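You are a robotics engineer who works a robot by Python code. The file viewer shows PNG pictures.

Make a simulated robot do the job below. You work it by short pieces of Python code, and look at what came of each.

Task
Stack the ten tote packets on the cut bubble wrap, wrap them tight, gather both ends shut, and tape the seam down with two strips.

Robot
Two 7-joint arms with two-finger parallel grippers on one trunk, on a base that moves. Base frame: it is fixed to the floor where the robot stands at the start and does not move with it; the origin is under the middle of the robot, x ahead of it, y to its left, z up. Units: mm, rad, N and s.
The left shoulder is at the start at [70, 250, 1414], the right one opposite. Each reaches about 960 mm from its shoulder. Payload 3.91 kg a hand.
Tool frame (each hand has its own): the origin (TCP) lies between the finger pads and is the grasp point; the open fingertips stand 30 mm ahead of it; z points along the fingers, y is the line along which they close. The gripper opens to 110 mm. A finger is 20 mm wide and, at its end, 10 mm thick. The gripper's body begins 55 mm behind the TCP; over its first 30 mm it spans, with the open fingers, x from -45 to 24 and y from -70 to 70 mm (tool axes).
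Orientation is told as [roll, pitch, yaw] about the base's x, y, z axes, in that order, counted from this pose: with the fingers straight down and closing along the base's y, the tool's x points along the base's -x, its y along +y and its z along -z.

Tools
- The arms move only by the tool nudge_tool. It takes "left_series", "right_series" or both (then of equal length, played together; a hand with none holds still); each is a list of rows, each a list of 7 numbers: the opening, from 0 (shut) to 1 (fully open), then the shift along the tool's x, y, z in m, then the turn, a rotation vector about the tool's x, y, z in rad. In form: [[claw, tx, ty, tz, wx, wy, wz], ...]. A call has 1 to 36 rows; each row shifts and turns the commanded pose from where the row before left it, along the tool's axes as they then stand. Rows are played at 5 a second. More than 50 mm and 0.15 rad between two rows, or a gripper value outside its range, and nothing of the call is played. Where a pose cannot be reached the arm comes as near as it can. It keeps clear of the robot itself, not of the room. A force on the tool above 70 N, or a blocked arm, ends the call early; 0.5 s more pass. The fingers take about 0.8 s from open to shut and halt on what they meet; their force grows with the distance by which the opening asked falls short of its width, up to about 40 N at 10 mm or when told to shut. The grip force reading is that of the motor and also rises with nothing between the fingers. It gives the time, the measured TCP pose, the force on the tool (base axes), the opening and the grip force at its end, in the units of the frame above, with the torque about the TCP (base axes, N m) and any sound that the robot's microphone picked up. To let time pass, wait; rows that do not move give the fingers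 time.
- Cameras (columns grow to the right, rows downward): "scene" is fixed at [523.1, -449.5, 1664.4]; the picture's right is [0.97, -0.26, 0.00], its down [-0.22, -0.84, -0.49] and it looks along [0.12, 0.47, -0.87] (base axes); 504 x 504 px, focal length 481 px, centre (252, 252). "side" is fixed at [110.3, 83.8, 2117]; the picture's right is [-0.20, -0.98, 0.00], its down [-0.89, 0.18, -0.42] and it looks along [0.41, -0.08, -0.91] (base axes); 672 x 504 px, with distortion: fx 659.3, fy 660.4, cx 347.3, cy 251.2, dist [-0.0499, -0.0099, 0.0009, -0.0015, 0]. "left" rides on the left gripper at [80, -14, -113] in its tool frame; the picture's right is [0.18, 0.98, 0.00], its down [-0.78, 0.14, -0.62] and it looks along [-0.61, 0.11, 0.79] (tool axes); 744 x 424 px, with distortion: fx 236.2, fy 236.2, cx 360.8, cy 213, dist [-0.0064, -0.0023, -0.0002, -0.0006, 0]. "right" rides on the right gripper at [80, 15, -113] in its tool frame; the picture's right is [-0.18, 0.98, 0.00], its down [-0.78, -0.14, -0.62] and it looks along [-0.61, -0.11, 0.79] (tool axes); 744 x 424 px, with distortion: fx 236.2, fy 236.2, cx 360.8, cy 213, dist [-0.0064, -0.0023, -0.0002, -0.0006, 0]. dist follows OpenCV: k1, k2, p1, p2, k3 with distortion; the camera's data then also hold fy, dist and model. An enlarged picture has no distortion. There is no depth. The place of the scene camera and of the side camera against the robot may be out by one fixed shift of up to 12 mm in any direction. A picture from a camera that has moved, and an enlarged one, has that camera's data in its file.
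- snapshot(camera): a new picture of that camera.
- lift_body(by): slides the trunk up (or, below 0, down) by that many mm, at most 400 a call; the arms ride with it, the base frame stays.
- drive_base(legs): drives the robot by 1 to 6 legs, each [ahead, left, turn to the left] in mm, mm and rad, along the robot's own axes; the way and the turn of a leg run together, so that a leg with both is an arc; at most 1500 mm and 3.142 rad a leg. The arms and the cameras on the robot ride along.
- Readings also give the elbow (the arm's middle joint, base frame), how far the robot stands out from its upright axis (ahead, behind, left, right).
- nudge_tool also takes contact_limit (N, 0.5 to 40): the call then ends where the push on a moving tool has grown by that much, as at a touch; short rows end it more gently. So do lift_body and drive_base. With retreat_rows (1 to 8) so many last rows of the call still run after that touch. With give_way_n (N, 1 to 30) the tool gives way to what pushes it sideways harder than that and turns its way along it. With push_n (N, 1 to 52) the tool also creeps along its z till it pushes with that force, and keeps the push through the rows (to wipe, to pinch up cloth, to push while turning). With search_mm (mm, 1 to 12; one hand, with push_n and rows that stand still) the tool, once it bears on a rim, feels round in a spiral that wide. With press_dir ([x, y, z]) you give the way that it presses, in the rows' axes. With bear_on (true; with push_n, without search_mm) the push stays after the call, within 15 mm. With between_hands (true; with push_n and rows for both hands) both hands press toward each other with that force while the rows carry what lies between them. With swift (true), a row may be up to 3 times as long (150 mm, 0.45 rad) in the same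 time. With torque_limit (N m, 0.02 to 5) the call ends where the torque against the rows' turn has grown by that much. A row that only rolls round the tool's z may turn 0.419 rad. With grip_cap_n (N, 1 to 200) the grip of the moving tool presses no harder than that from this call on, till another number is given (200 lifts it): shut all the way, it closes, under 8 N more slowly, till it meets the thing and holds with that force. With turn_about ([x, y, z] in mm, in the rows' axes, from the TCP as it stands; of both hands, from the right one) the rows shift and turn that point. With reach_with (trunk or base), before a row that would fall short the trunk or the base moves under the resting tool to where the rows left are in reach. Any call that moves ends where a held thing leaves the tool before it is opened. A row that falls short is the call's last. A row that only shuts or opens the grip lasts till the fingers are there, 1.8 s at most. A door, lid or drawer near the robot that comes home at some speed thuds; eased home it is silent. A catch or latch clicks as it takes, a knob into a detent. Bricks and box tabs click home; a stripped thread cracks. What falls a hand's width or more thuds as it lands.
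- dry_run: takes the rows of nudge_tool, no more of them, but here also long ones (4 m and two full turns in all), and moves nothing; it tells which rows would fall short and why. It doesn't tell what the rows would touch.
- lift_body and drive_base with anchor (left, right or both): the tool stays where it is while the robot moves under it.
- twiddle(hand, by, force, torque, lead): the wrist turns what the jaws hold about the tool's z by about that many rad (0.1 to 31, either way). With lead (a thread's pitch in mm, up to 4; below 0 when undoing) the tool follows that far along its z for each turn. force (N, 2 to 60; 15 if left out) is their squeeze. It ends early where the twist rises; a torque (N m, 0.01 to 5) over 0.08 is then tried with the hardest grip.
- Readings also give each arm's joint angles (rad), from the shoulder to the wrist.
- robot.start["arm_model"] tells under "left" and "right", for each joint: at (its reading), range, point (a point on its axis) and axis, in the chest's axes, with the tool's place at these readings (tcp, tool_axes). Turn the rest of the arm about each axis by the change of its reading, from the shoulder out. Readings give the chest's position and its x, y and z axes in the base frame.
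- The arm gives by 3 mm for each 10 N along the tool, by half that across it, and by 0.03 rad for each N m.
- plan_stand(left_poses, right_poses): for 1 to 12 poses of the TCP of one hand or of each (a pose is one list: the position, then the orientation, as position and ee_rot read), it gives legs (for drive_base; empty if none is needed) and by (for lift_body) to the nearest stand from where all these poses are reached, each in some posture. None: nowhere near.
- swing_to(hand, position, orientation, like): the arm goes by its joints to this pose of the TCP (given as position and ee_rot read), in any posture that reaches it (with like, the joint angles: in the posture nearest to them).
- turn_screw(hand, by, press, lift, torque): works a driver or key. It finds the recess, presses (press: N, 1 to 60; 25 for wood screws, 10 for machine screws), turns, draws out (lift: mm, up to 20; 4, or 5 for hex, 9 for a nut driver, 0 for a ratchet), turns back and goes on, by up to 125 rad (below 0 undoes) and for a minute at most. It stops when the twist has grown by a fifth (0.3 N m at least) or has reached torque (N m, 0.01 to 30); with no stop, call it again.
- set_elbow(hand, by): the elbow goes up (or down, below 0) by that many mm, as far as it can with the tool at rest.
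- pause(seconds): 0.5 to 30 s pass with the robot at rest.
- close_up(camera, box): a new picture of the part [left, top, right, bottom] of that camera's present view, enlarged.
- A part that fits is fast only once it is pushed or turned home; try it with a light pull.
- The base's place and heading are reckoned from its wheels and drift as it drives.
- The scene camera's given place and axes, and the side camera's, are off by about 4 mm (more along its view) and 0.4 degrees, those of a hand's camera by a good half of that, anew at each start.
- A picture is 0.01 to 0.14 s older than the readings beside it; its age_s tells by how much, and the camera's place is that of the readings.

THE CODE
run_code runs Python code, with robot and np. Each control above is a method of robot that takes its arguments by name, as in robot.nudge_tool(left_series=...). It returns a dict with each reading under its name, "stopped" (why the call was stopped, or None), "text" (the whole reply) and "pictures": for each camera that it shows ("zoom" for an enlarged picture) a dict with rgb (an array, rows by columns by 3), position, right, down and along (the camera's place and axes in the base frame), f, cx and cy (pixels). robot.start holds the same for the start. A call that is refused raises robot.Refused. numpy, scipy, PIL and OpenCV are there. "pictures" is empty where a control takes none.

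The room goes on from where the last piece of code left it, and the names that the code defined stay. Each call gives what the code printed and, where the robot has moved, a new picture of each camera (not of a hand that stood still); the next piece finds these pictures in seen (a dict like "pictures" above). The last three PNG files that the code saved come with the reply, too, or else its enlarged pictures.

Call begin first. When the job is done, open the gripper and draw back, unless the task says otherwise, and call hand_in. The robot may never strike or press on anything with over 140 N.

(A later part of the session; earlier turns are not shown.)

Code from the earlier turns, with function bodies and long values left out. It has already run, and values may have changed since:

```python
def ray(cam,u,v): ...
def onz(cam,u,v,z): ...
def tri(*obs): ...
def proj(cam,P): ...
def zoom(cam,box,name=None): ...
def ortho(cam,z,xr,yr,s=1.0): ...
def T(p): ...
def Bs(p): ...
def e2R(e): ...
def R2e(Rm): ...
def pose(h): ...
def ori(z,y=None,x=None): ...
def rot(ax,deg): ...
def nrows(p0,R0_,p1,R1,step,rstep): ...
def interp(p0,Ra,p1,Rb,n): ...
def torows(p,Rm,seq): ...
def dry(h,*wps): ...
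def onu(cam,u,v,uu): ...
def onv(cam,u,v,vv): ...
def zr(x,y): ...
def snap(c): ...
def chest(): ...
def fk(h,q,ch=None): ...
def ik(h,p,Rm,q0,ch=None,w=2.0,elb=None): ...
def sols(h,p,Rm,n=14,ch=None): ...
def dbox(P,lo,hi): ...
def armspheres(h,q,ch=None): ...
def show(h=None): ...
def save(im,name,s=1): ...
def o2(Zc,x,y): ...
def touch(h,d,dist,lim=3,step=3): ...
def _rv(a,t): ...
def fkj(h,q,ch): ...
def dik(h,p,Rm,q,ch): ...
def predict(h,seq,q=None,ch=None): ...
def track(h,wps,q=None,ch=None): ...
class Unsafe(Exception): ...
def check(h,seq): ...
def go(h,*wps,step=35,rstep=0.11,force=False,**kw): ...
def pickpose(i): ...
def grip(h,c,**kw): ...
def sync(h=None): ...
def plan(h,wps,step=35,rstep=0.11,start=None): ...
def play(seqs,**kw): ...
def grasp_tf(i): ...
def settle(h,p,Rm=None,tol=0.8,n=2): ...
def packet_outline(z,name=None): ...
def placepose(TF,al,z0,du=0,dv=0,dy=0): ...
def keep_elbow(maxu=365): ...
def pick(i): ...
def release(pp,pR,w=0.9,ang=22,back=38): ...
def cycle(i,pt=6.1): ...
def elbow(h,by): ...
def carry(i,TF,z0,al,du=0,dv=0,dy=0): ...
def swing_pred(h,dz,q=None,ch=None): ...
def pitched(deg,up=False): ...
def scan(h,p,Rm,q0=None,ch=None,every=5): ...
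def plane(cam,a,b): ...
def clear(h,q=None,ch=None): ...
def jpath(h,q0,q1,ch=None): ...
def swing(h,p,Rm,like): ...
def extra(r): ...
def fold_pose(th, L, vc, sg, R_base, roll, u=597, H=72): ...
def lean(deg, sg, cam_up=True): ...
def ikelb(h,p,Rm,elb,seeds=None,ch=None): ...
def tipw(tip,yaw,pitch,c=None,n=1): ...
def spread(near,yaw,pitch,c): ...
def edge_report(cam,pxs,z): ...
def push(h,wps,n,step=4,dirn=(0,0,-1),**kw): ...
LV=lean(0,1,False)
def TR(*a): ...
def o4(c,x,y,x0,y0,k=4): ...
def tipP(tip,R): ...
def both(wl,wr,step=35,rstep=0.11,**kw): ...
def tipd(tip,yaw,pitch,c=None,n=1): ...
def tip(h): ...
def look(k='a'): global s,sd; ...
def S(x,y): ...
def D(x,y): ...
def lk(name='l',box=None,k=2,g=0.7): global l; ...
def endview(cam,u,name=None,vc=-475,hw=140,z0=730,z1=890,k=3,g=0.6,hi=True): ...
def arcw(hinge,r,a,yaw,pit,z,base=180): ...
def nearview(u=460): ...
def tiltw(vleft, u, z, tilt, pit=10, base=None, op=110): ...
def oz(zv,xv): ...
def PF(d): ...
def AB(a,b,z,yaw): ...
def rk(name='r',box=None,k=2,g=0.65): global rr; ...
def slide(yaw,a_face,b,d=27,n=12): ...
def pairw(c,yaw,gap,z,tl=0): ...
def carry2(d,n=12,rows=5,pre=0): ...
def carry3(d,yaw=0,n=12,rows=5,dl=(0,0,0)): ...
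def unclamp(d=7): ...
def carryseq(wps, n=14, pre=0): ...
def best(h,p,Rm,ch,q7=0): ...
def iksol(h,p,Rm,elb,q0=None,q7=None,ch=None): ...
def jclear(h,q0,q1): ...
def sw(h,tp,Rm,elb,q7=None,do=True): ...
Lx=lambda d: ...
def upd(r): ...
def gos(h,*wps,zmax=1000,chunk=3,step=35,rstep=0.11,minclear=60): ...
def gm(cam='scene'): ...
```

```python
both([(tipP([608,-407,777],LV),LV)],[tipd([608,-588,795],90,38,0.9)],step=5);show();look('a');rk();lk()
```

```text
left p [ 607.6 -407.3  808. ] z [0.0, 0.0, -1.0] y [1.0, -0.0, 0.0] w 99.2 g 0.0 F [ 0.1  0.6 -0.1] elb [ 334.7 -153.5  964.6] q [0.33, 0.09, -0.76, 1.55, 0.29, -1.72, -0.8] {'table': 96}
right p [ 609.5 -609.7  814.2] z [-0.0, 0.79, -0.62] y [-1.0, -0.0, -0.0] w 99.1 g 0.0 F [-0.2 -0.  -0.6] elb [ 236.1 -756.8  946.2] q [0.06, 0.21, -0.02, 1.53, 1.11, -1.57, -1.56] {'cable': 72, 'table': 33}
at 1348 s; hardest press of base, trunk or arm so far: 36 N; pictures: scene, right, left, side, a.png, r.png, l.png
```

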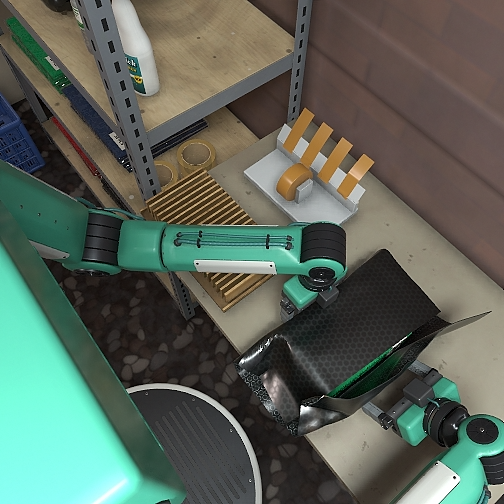

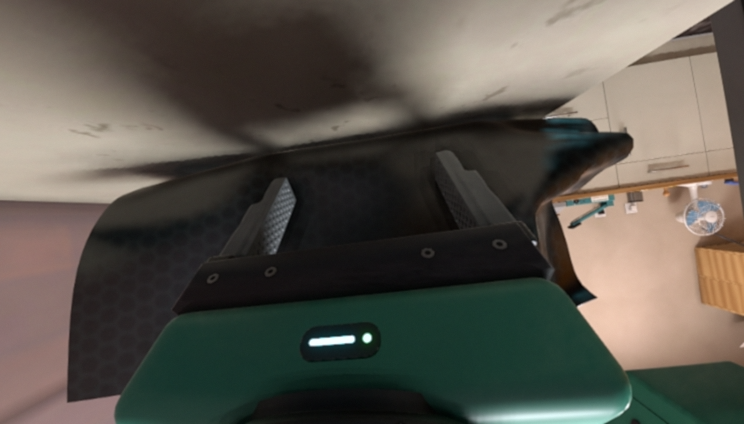

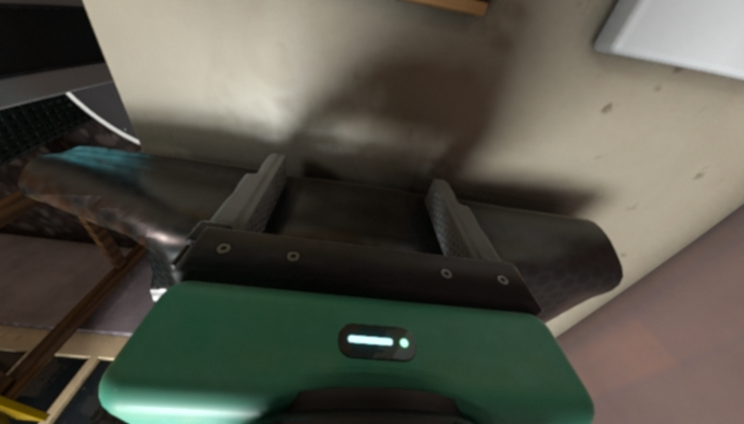

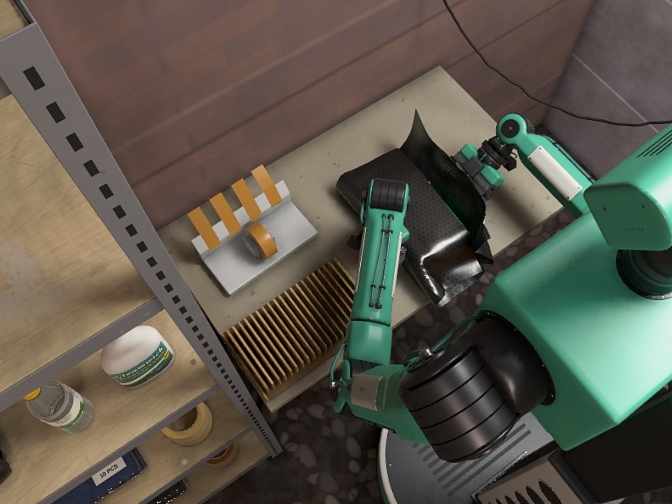

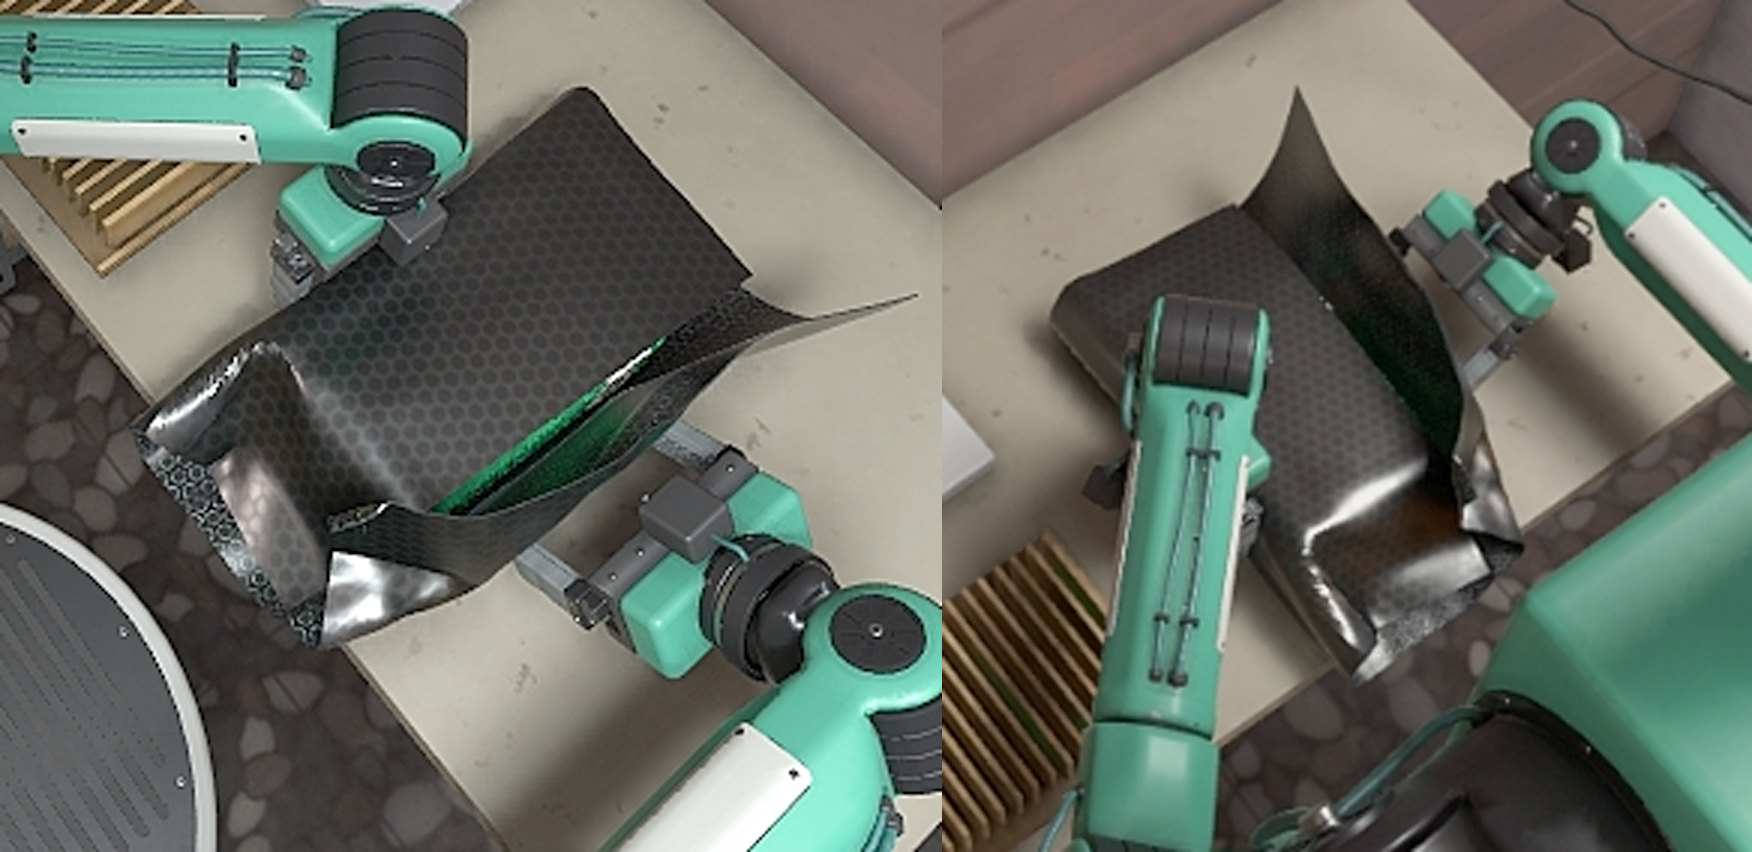

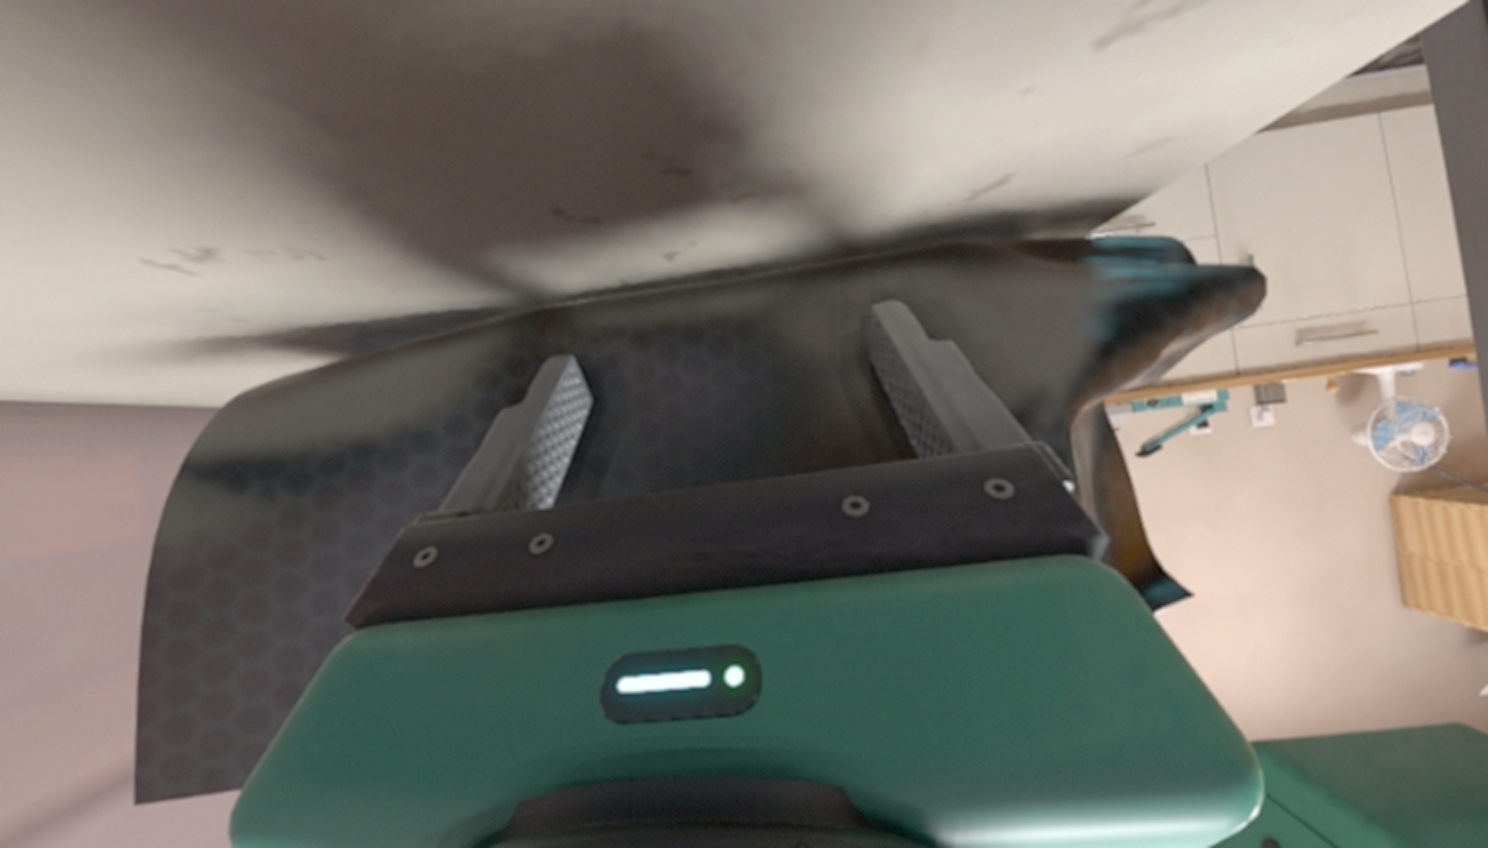

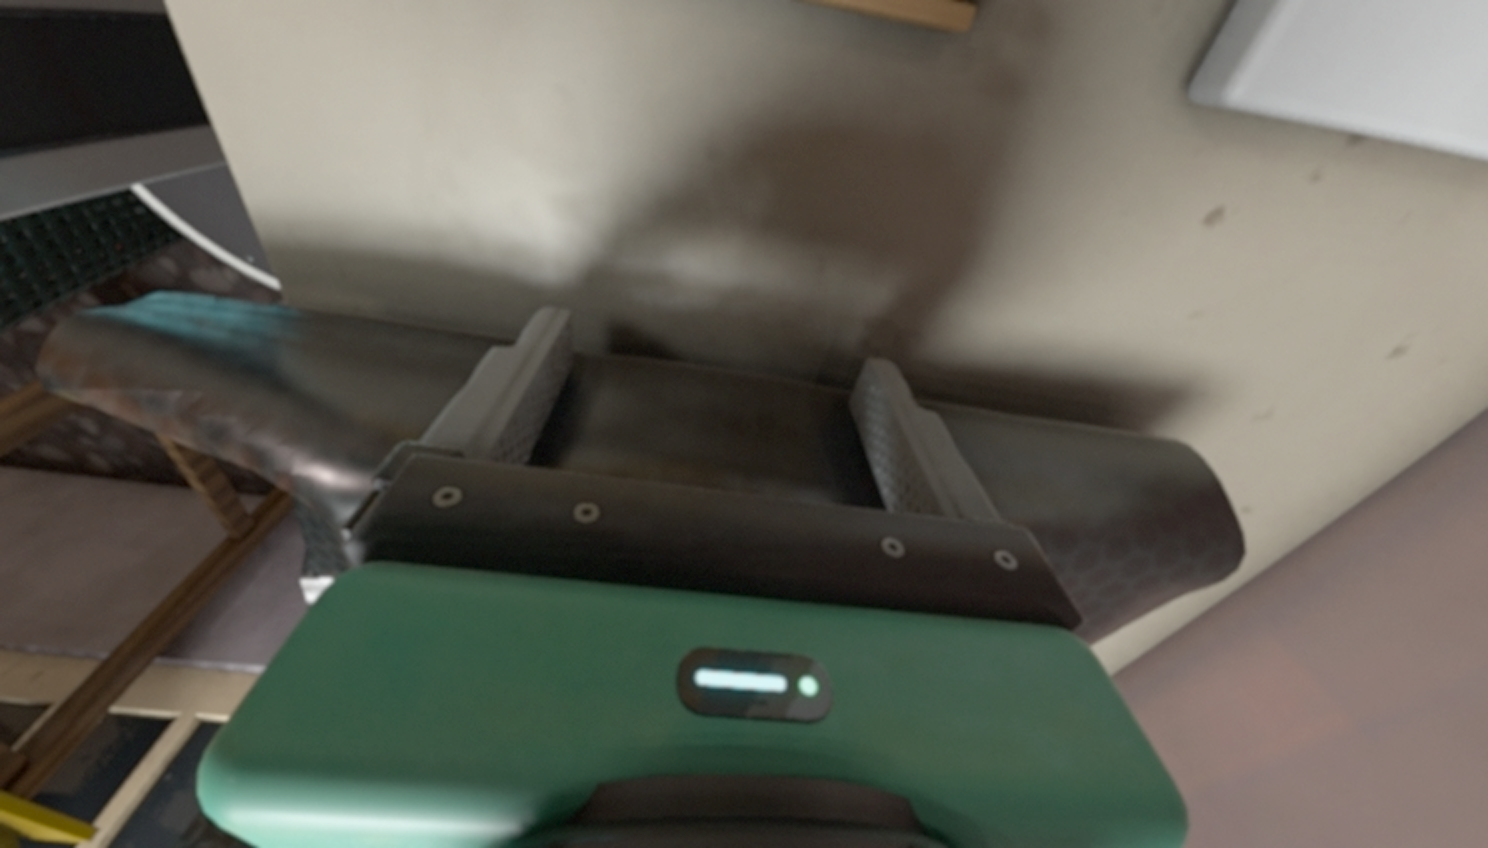

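```python
gos('right',tipd([608,-584,798],90,38),tipd([608,-582,838],90,38),tipd([608,-566,854],90,40),step=7,chunk=14);look('a')
gos('right',tipd([608,-535,860],90,45),step=7,chunk=14);show();look('b');rk()
```

```text
left p [ 607.8 -407.   807.9] z [0.0, 0.0, -1.0] y [1.0, -0.0, 0.0] w 99.2 g 0.1 F [0.8 1.2 0.3] elb [ 334.7 -153.5  964.6] q [0.33, 0.09, -0.76, 1.55, 0.29, -1.72, -0.8] {'table': 96}
right p [ 606.8 -556.1  882.3] z [-0.0, 0.71, -0.71] y [-1.0, 0.0, 0.0] w 99.1 g 0.0 F [-0.1 -0.4  0.1] elb [ 244.9 -738.3  947.2] q [0.08, 0.16, -0.12, 1.76, 0.95, -1.65, -1.29] {'table': 118}
at 1352 s; hardest press of base, trunk or arm so far: 36 N; pictures: scene, right, side, a.png, b.png, r.png
```

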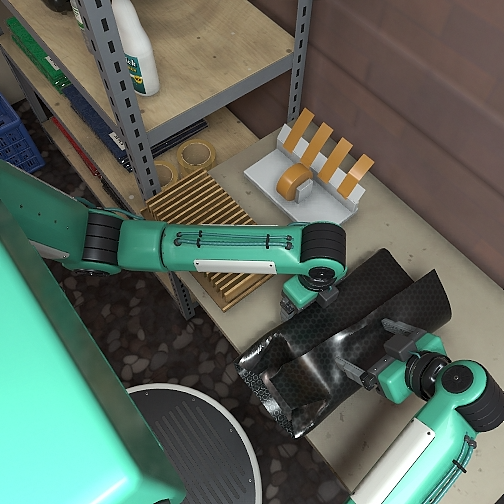

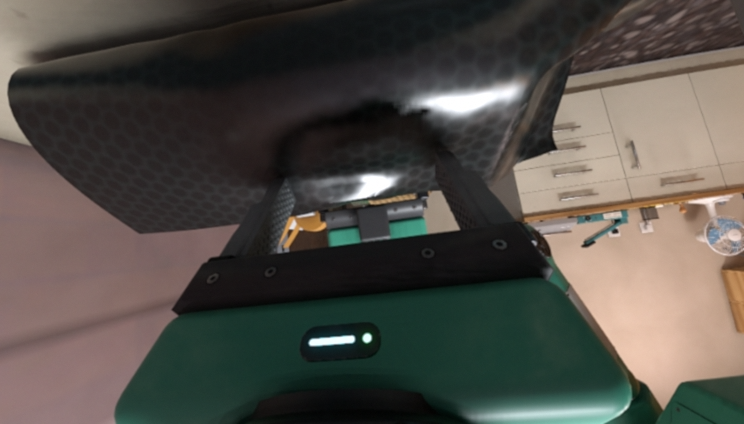

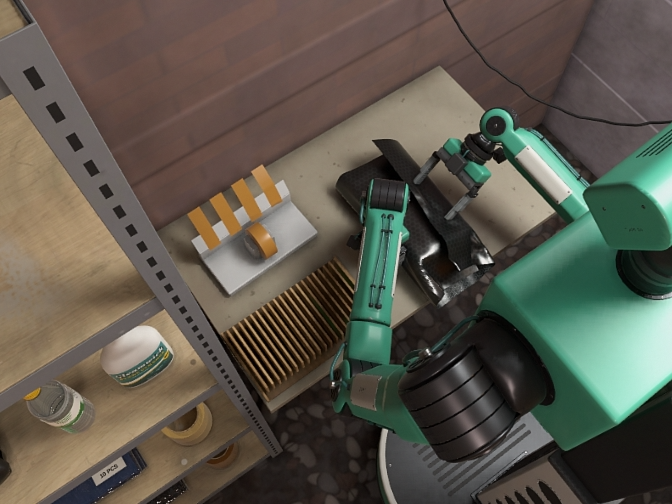

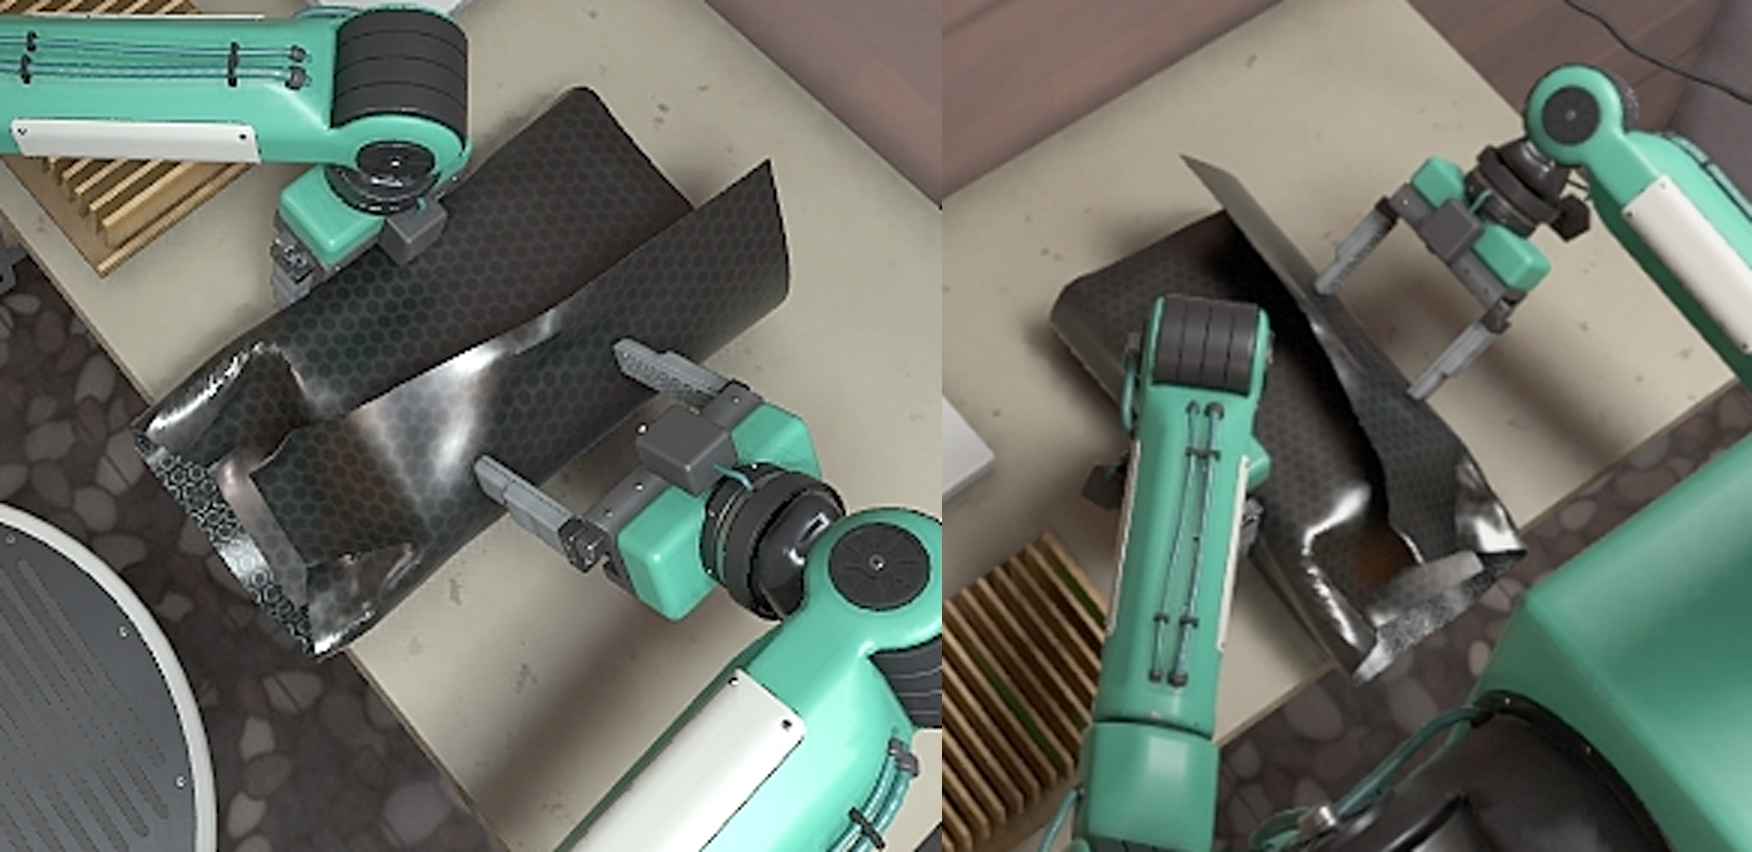

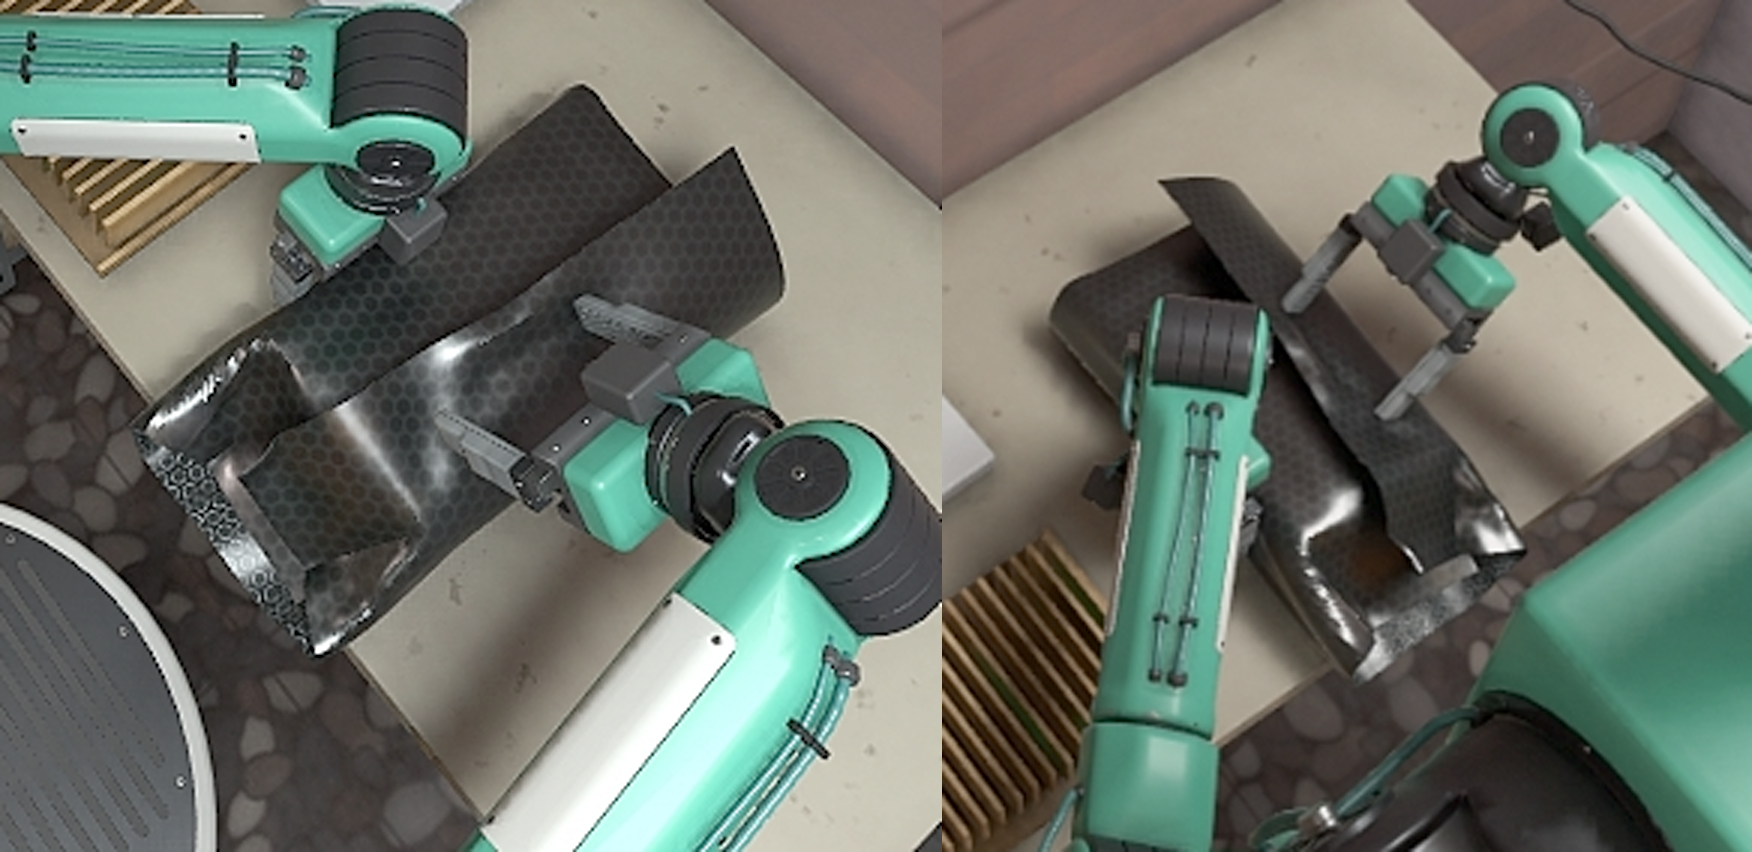

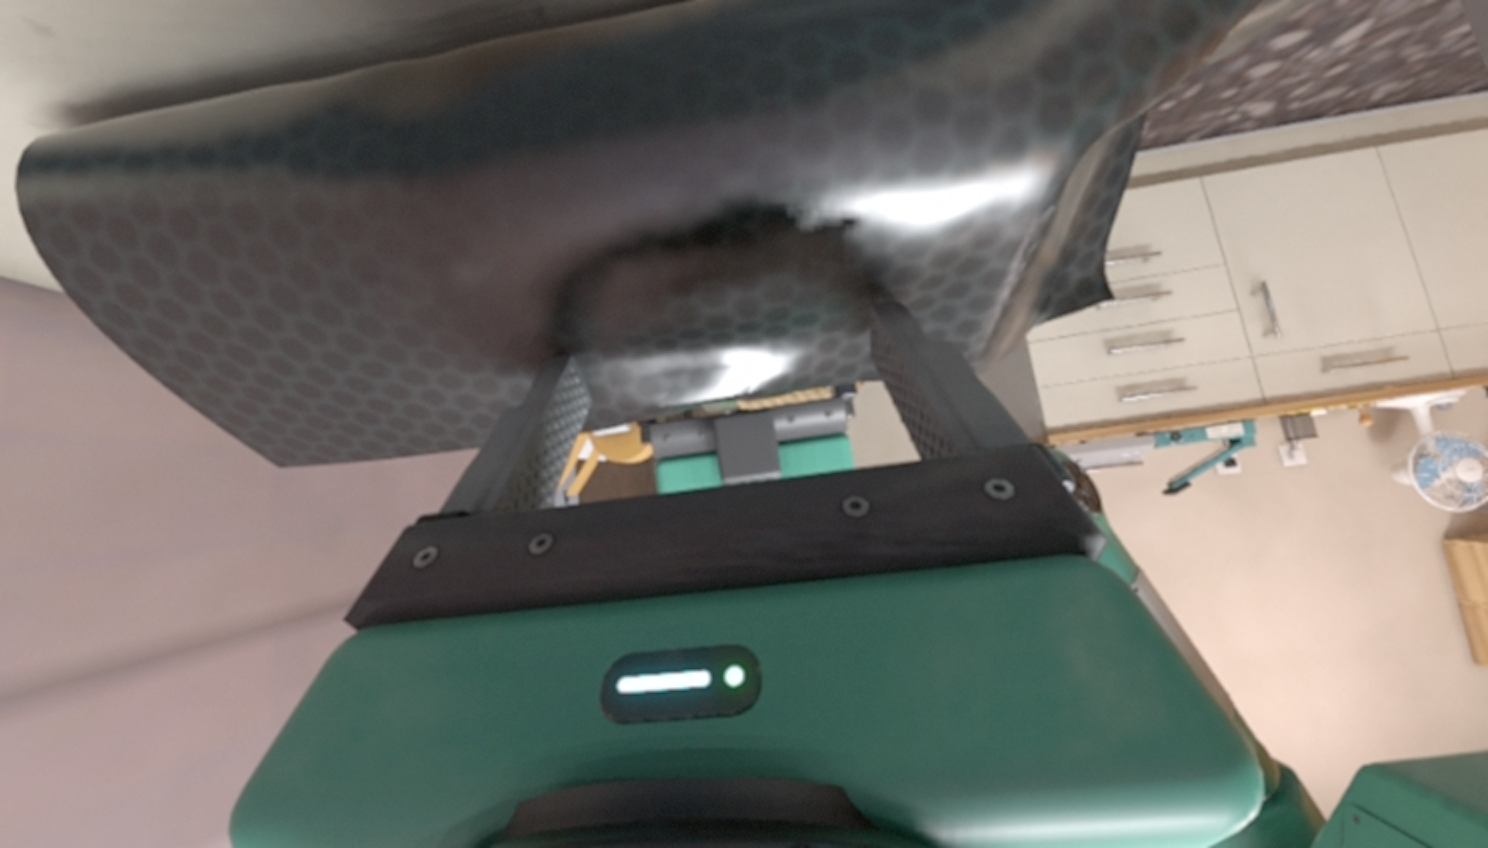

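```python
print(TR(S(735,147),D(1158,181)),TR(S(240,480),D(1421,573)))
r=touch('right',(0,0,-1),22,lim=2.5,step=2.5);print(tip('right'),r['stopped']);show('right')
look('a')
```

```text
(array([ 809.2, -519.7,  864.8]), array([5.8, 5.8])) (array([ 445.3, -481. ,  841.9]), array([2.7, 2.7]))
MSG ["stopped in row 8 (right hand): the force on the tool changed by as much as was asked; the commanded pose now lies on the row's line, as far along as the tool got"]
[ 609.4 -536.4  845.7] stopped in row 8 (right hand): the force on the tool changed by as much as was asked; the commanded pose now lies on the row's line, as far along as the tool got
right p [ 609.5 -557.6  866.8] z [-0.0, 0.71, -0.7] y [-1.0, -0.0, 0.0] w 99.1 g 0.0 F [0.2 1.3 1.6] elb [ 243.2 -740.5  947.7] q [0.08, 0.16, -0.12, 1.73, 0.95, -1.62, -1.32] {'table': 104}
at 1354 s; hardest press of base, trunk or arm so far: 36 N; pictures: scene, right, side, a.png
```

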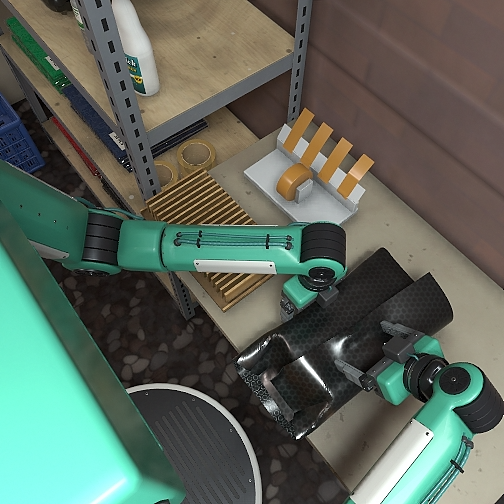

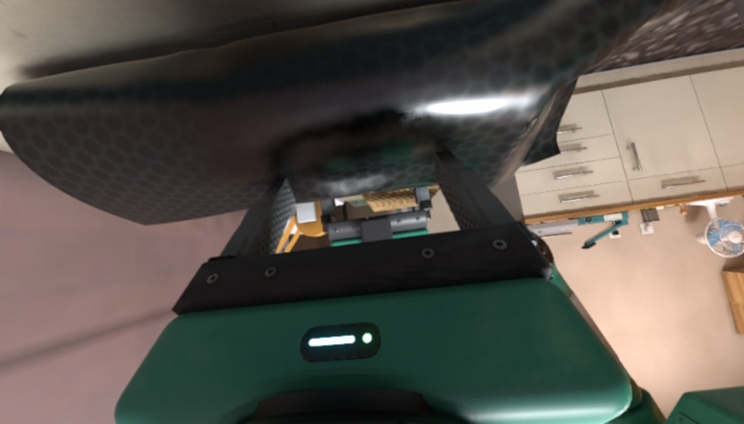

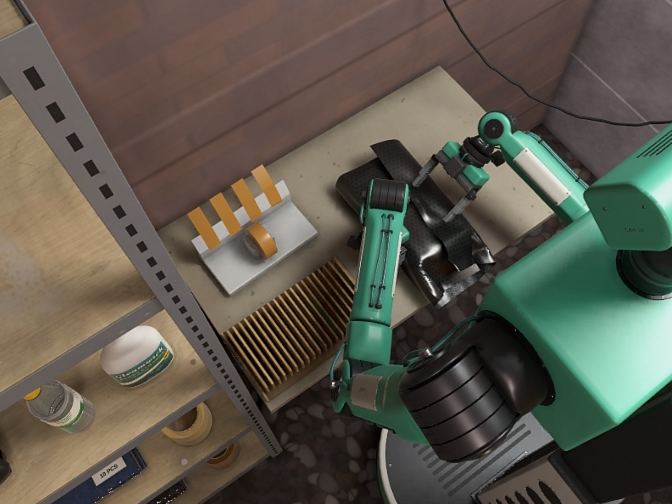

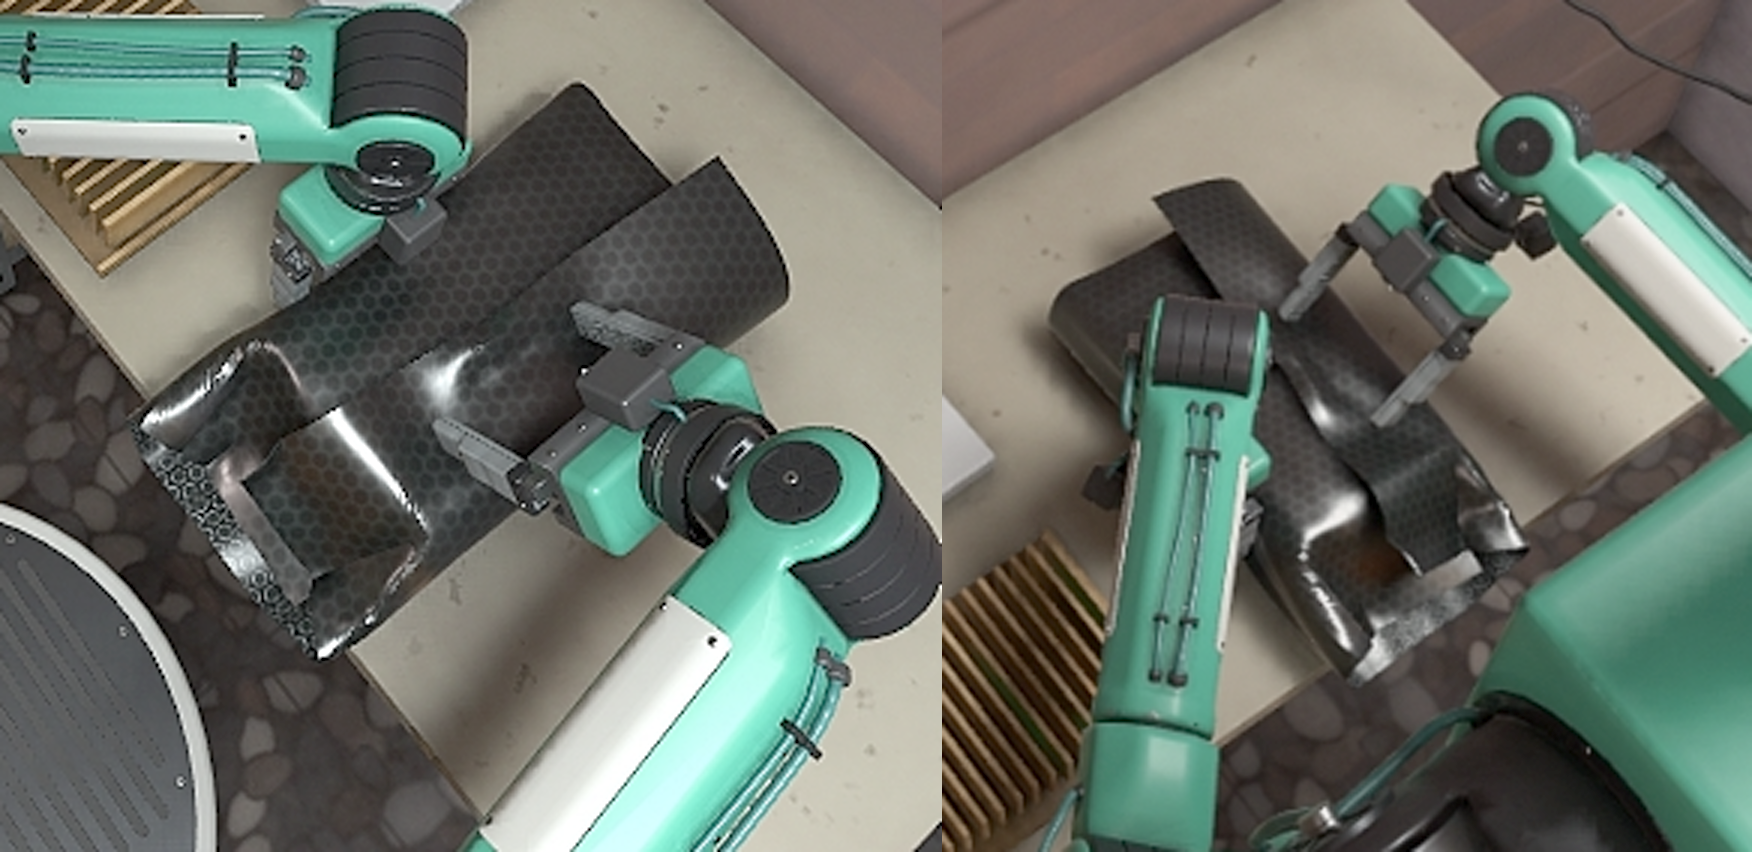

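```python
go('right',tipd([609,-527,845],90,45),step=4);show('right')
go('right',tipd([609,-518,845],90,45),step=4);show();look('a');rk()
```

```text
right p [ 605.9 -548.2  867.2] z [0.01, 0.7, -0.71] y [-1.0, 0.0, -0.01] w 99.1 g 0.0 F [ 1.1 -1.2  3.6] elb [ 241.9 -735.8  943.1] q [0.08, 0.15, -0.14, 1.74, 0.93, -1.61, -1.31] {'table': 105}
left p [ 608.6 -405.2  807.2] z [0.0, 0.0, -1.0] y [1.0, -0.0, 0.0] w 99.2 g 0.1 F [ 0.6  1.4 -0.7] elb [ 334.7 -153.5  964.6] q [0.33, 0.09, -0.76, 1.55, 0.29, -1.72, -0.8] {'table': 96}
right p [ 607.3 -538.7  867.9] z [0.0, 0.7, -0.71] y [-1.0, 0.0, -0.0] w 99.1 g 0.0 F [ 0.1 -0.5  3.7] elb [ 242.8 -728.8  944.3] q [0.08, 0.14, -0.15, 1.73, 0.92, -1.6, -1.3] {'table': 105}
at 1356 s; hardest press of base, trunk or arm so far: 36 N; pictures: scene, right, side, a.png, r.png
```

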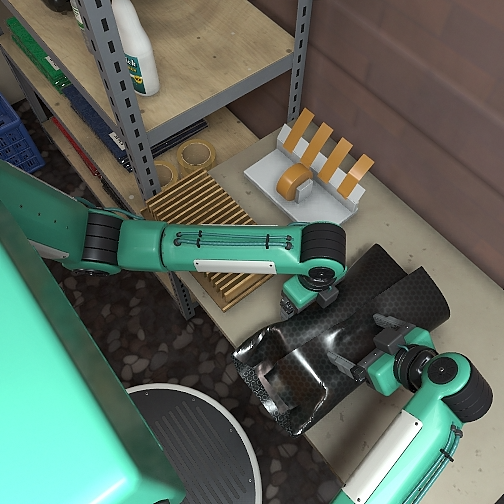

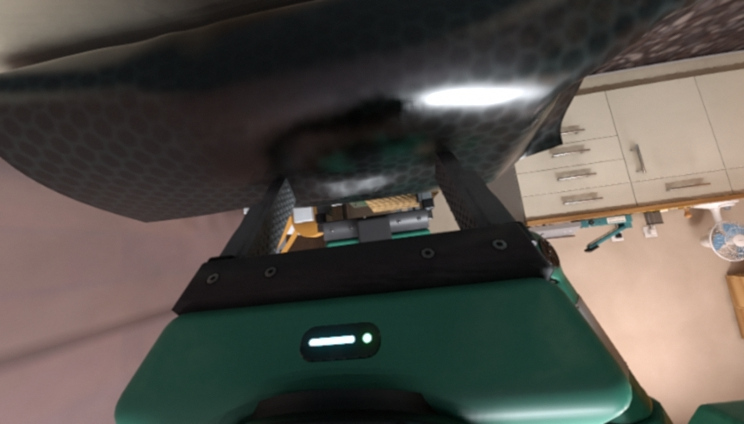

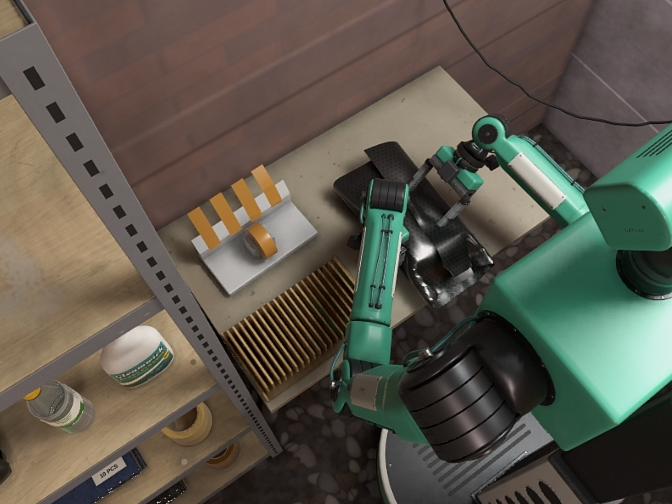

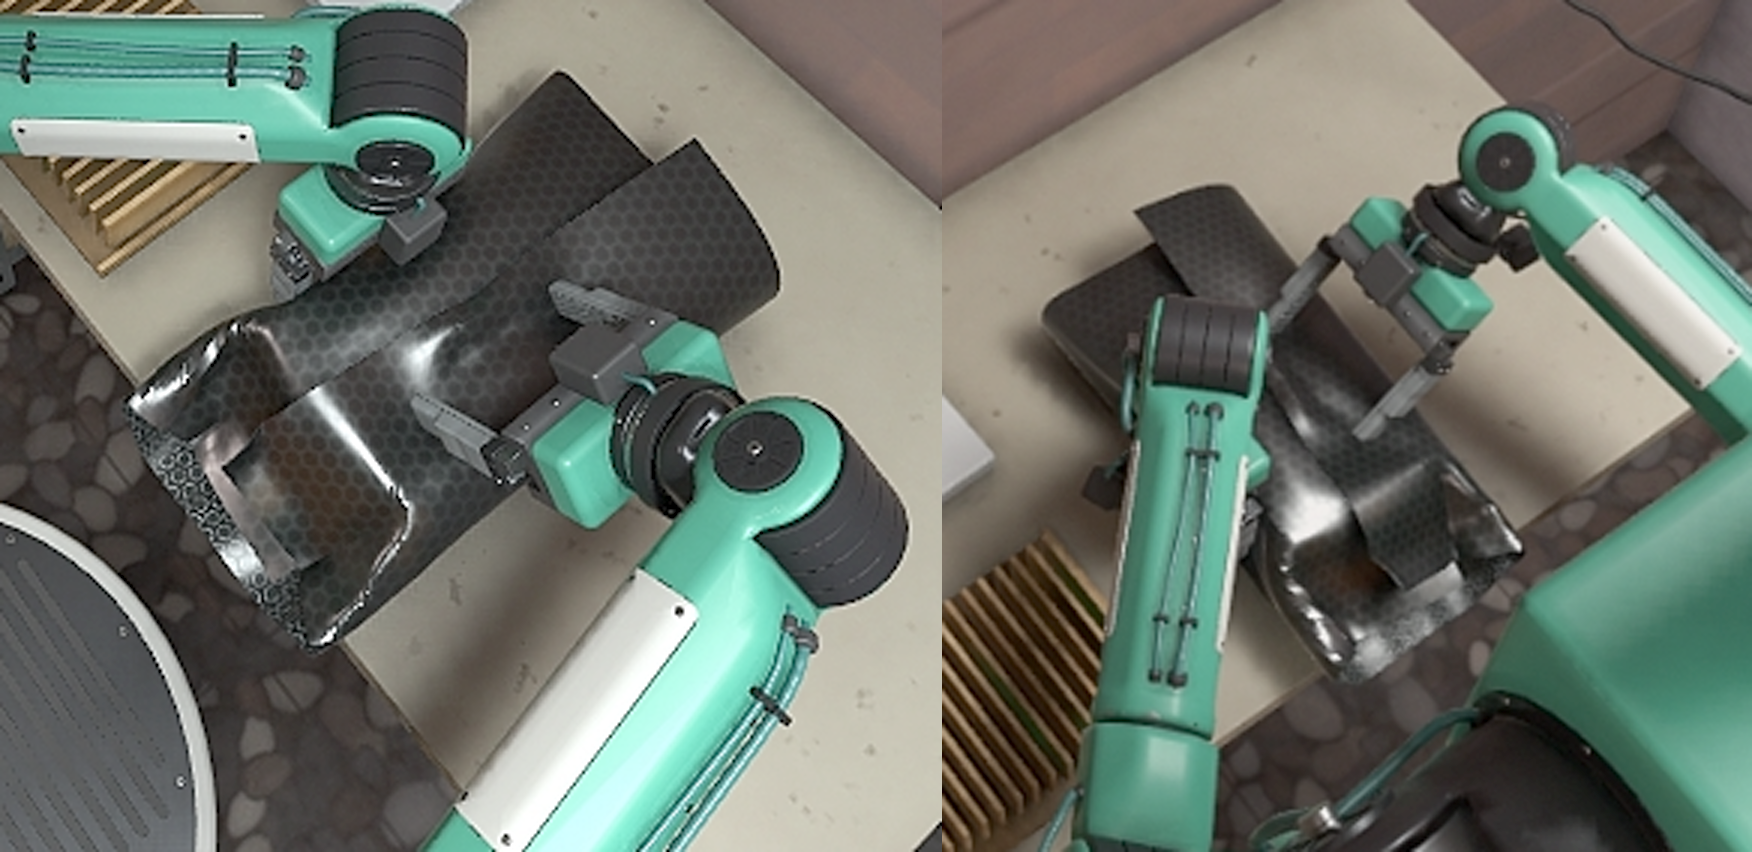

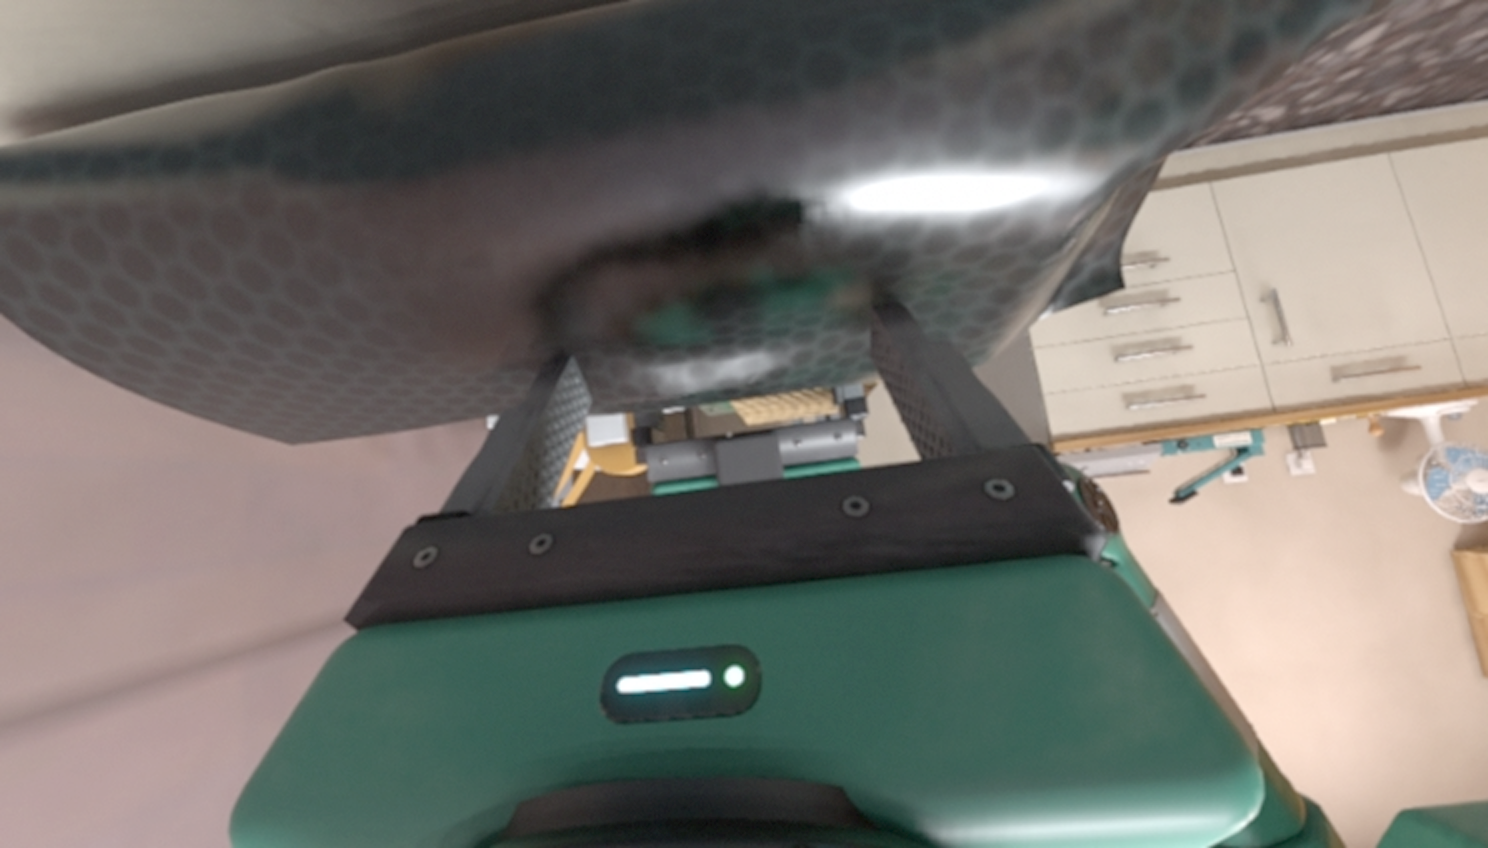

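```python
go('right',tipd([609,-516,850],90,45,None,3),step=4);upd(robot.pause(seconds=0.6));show();look('a');lk()
```

```text
left p [ 608.6 -405.5  807.2] z [0.0, 0.0, -1.0] y [1.0, -0.0, 0.0] w 99.2 g 0.0 F [ 0.6  0.5 -0.7] elb [ 334.7 -153.5  964.6] q [0.33, 0.09, -0.76, 1.55, 0.29, -1.72, -0.8] {'table': 97}
right p [ 607.5 -535.7  872.1] z [0.0, 0.7, -0.71] y [-1.0, 0.0, -0.0] w 99.1 g 0.0 F [ 0.3 -1.3 -0.2] elb [ 245.9 -731.5  943.3] q [0.08, 0.14, -0.16, 1.74, 0.92, -1.61, -1.29] {'table': 109}
at 1357 s; hardest press of base, trunk or arm so far: 36 N; pictures: scene, right, side, a.png, l.png
```

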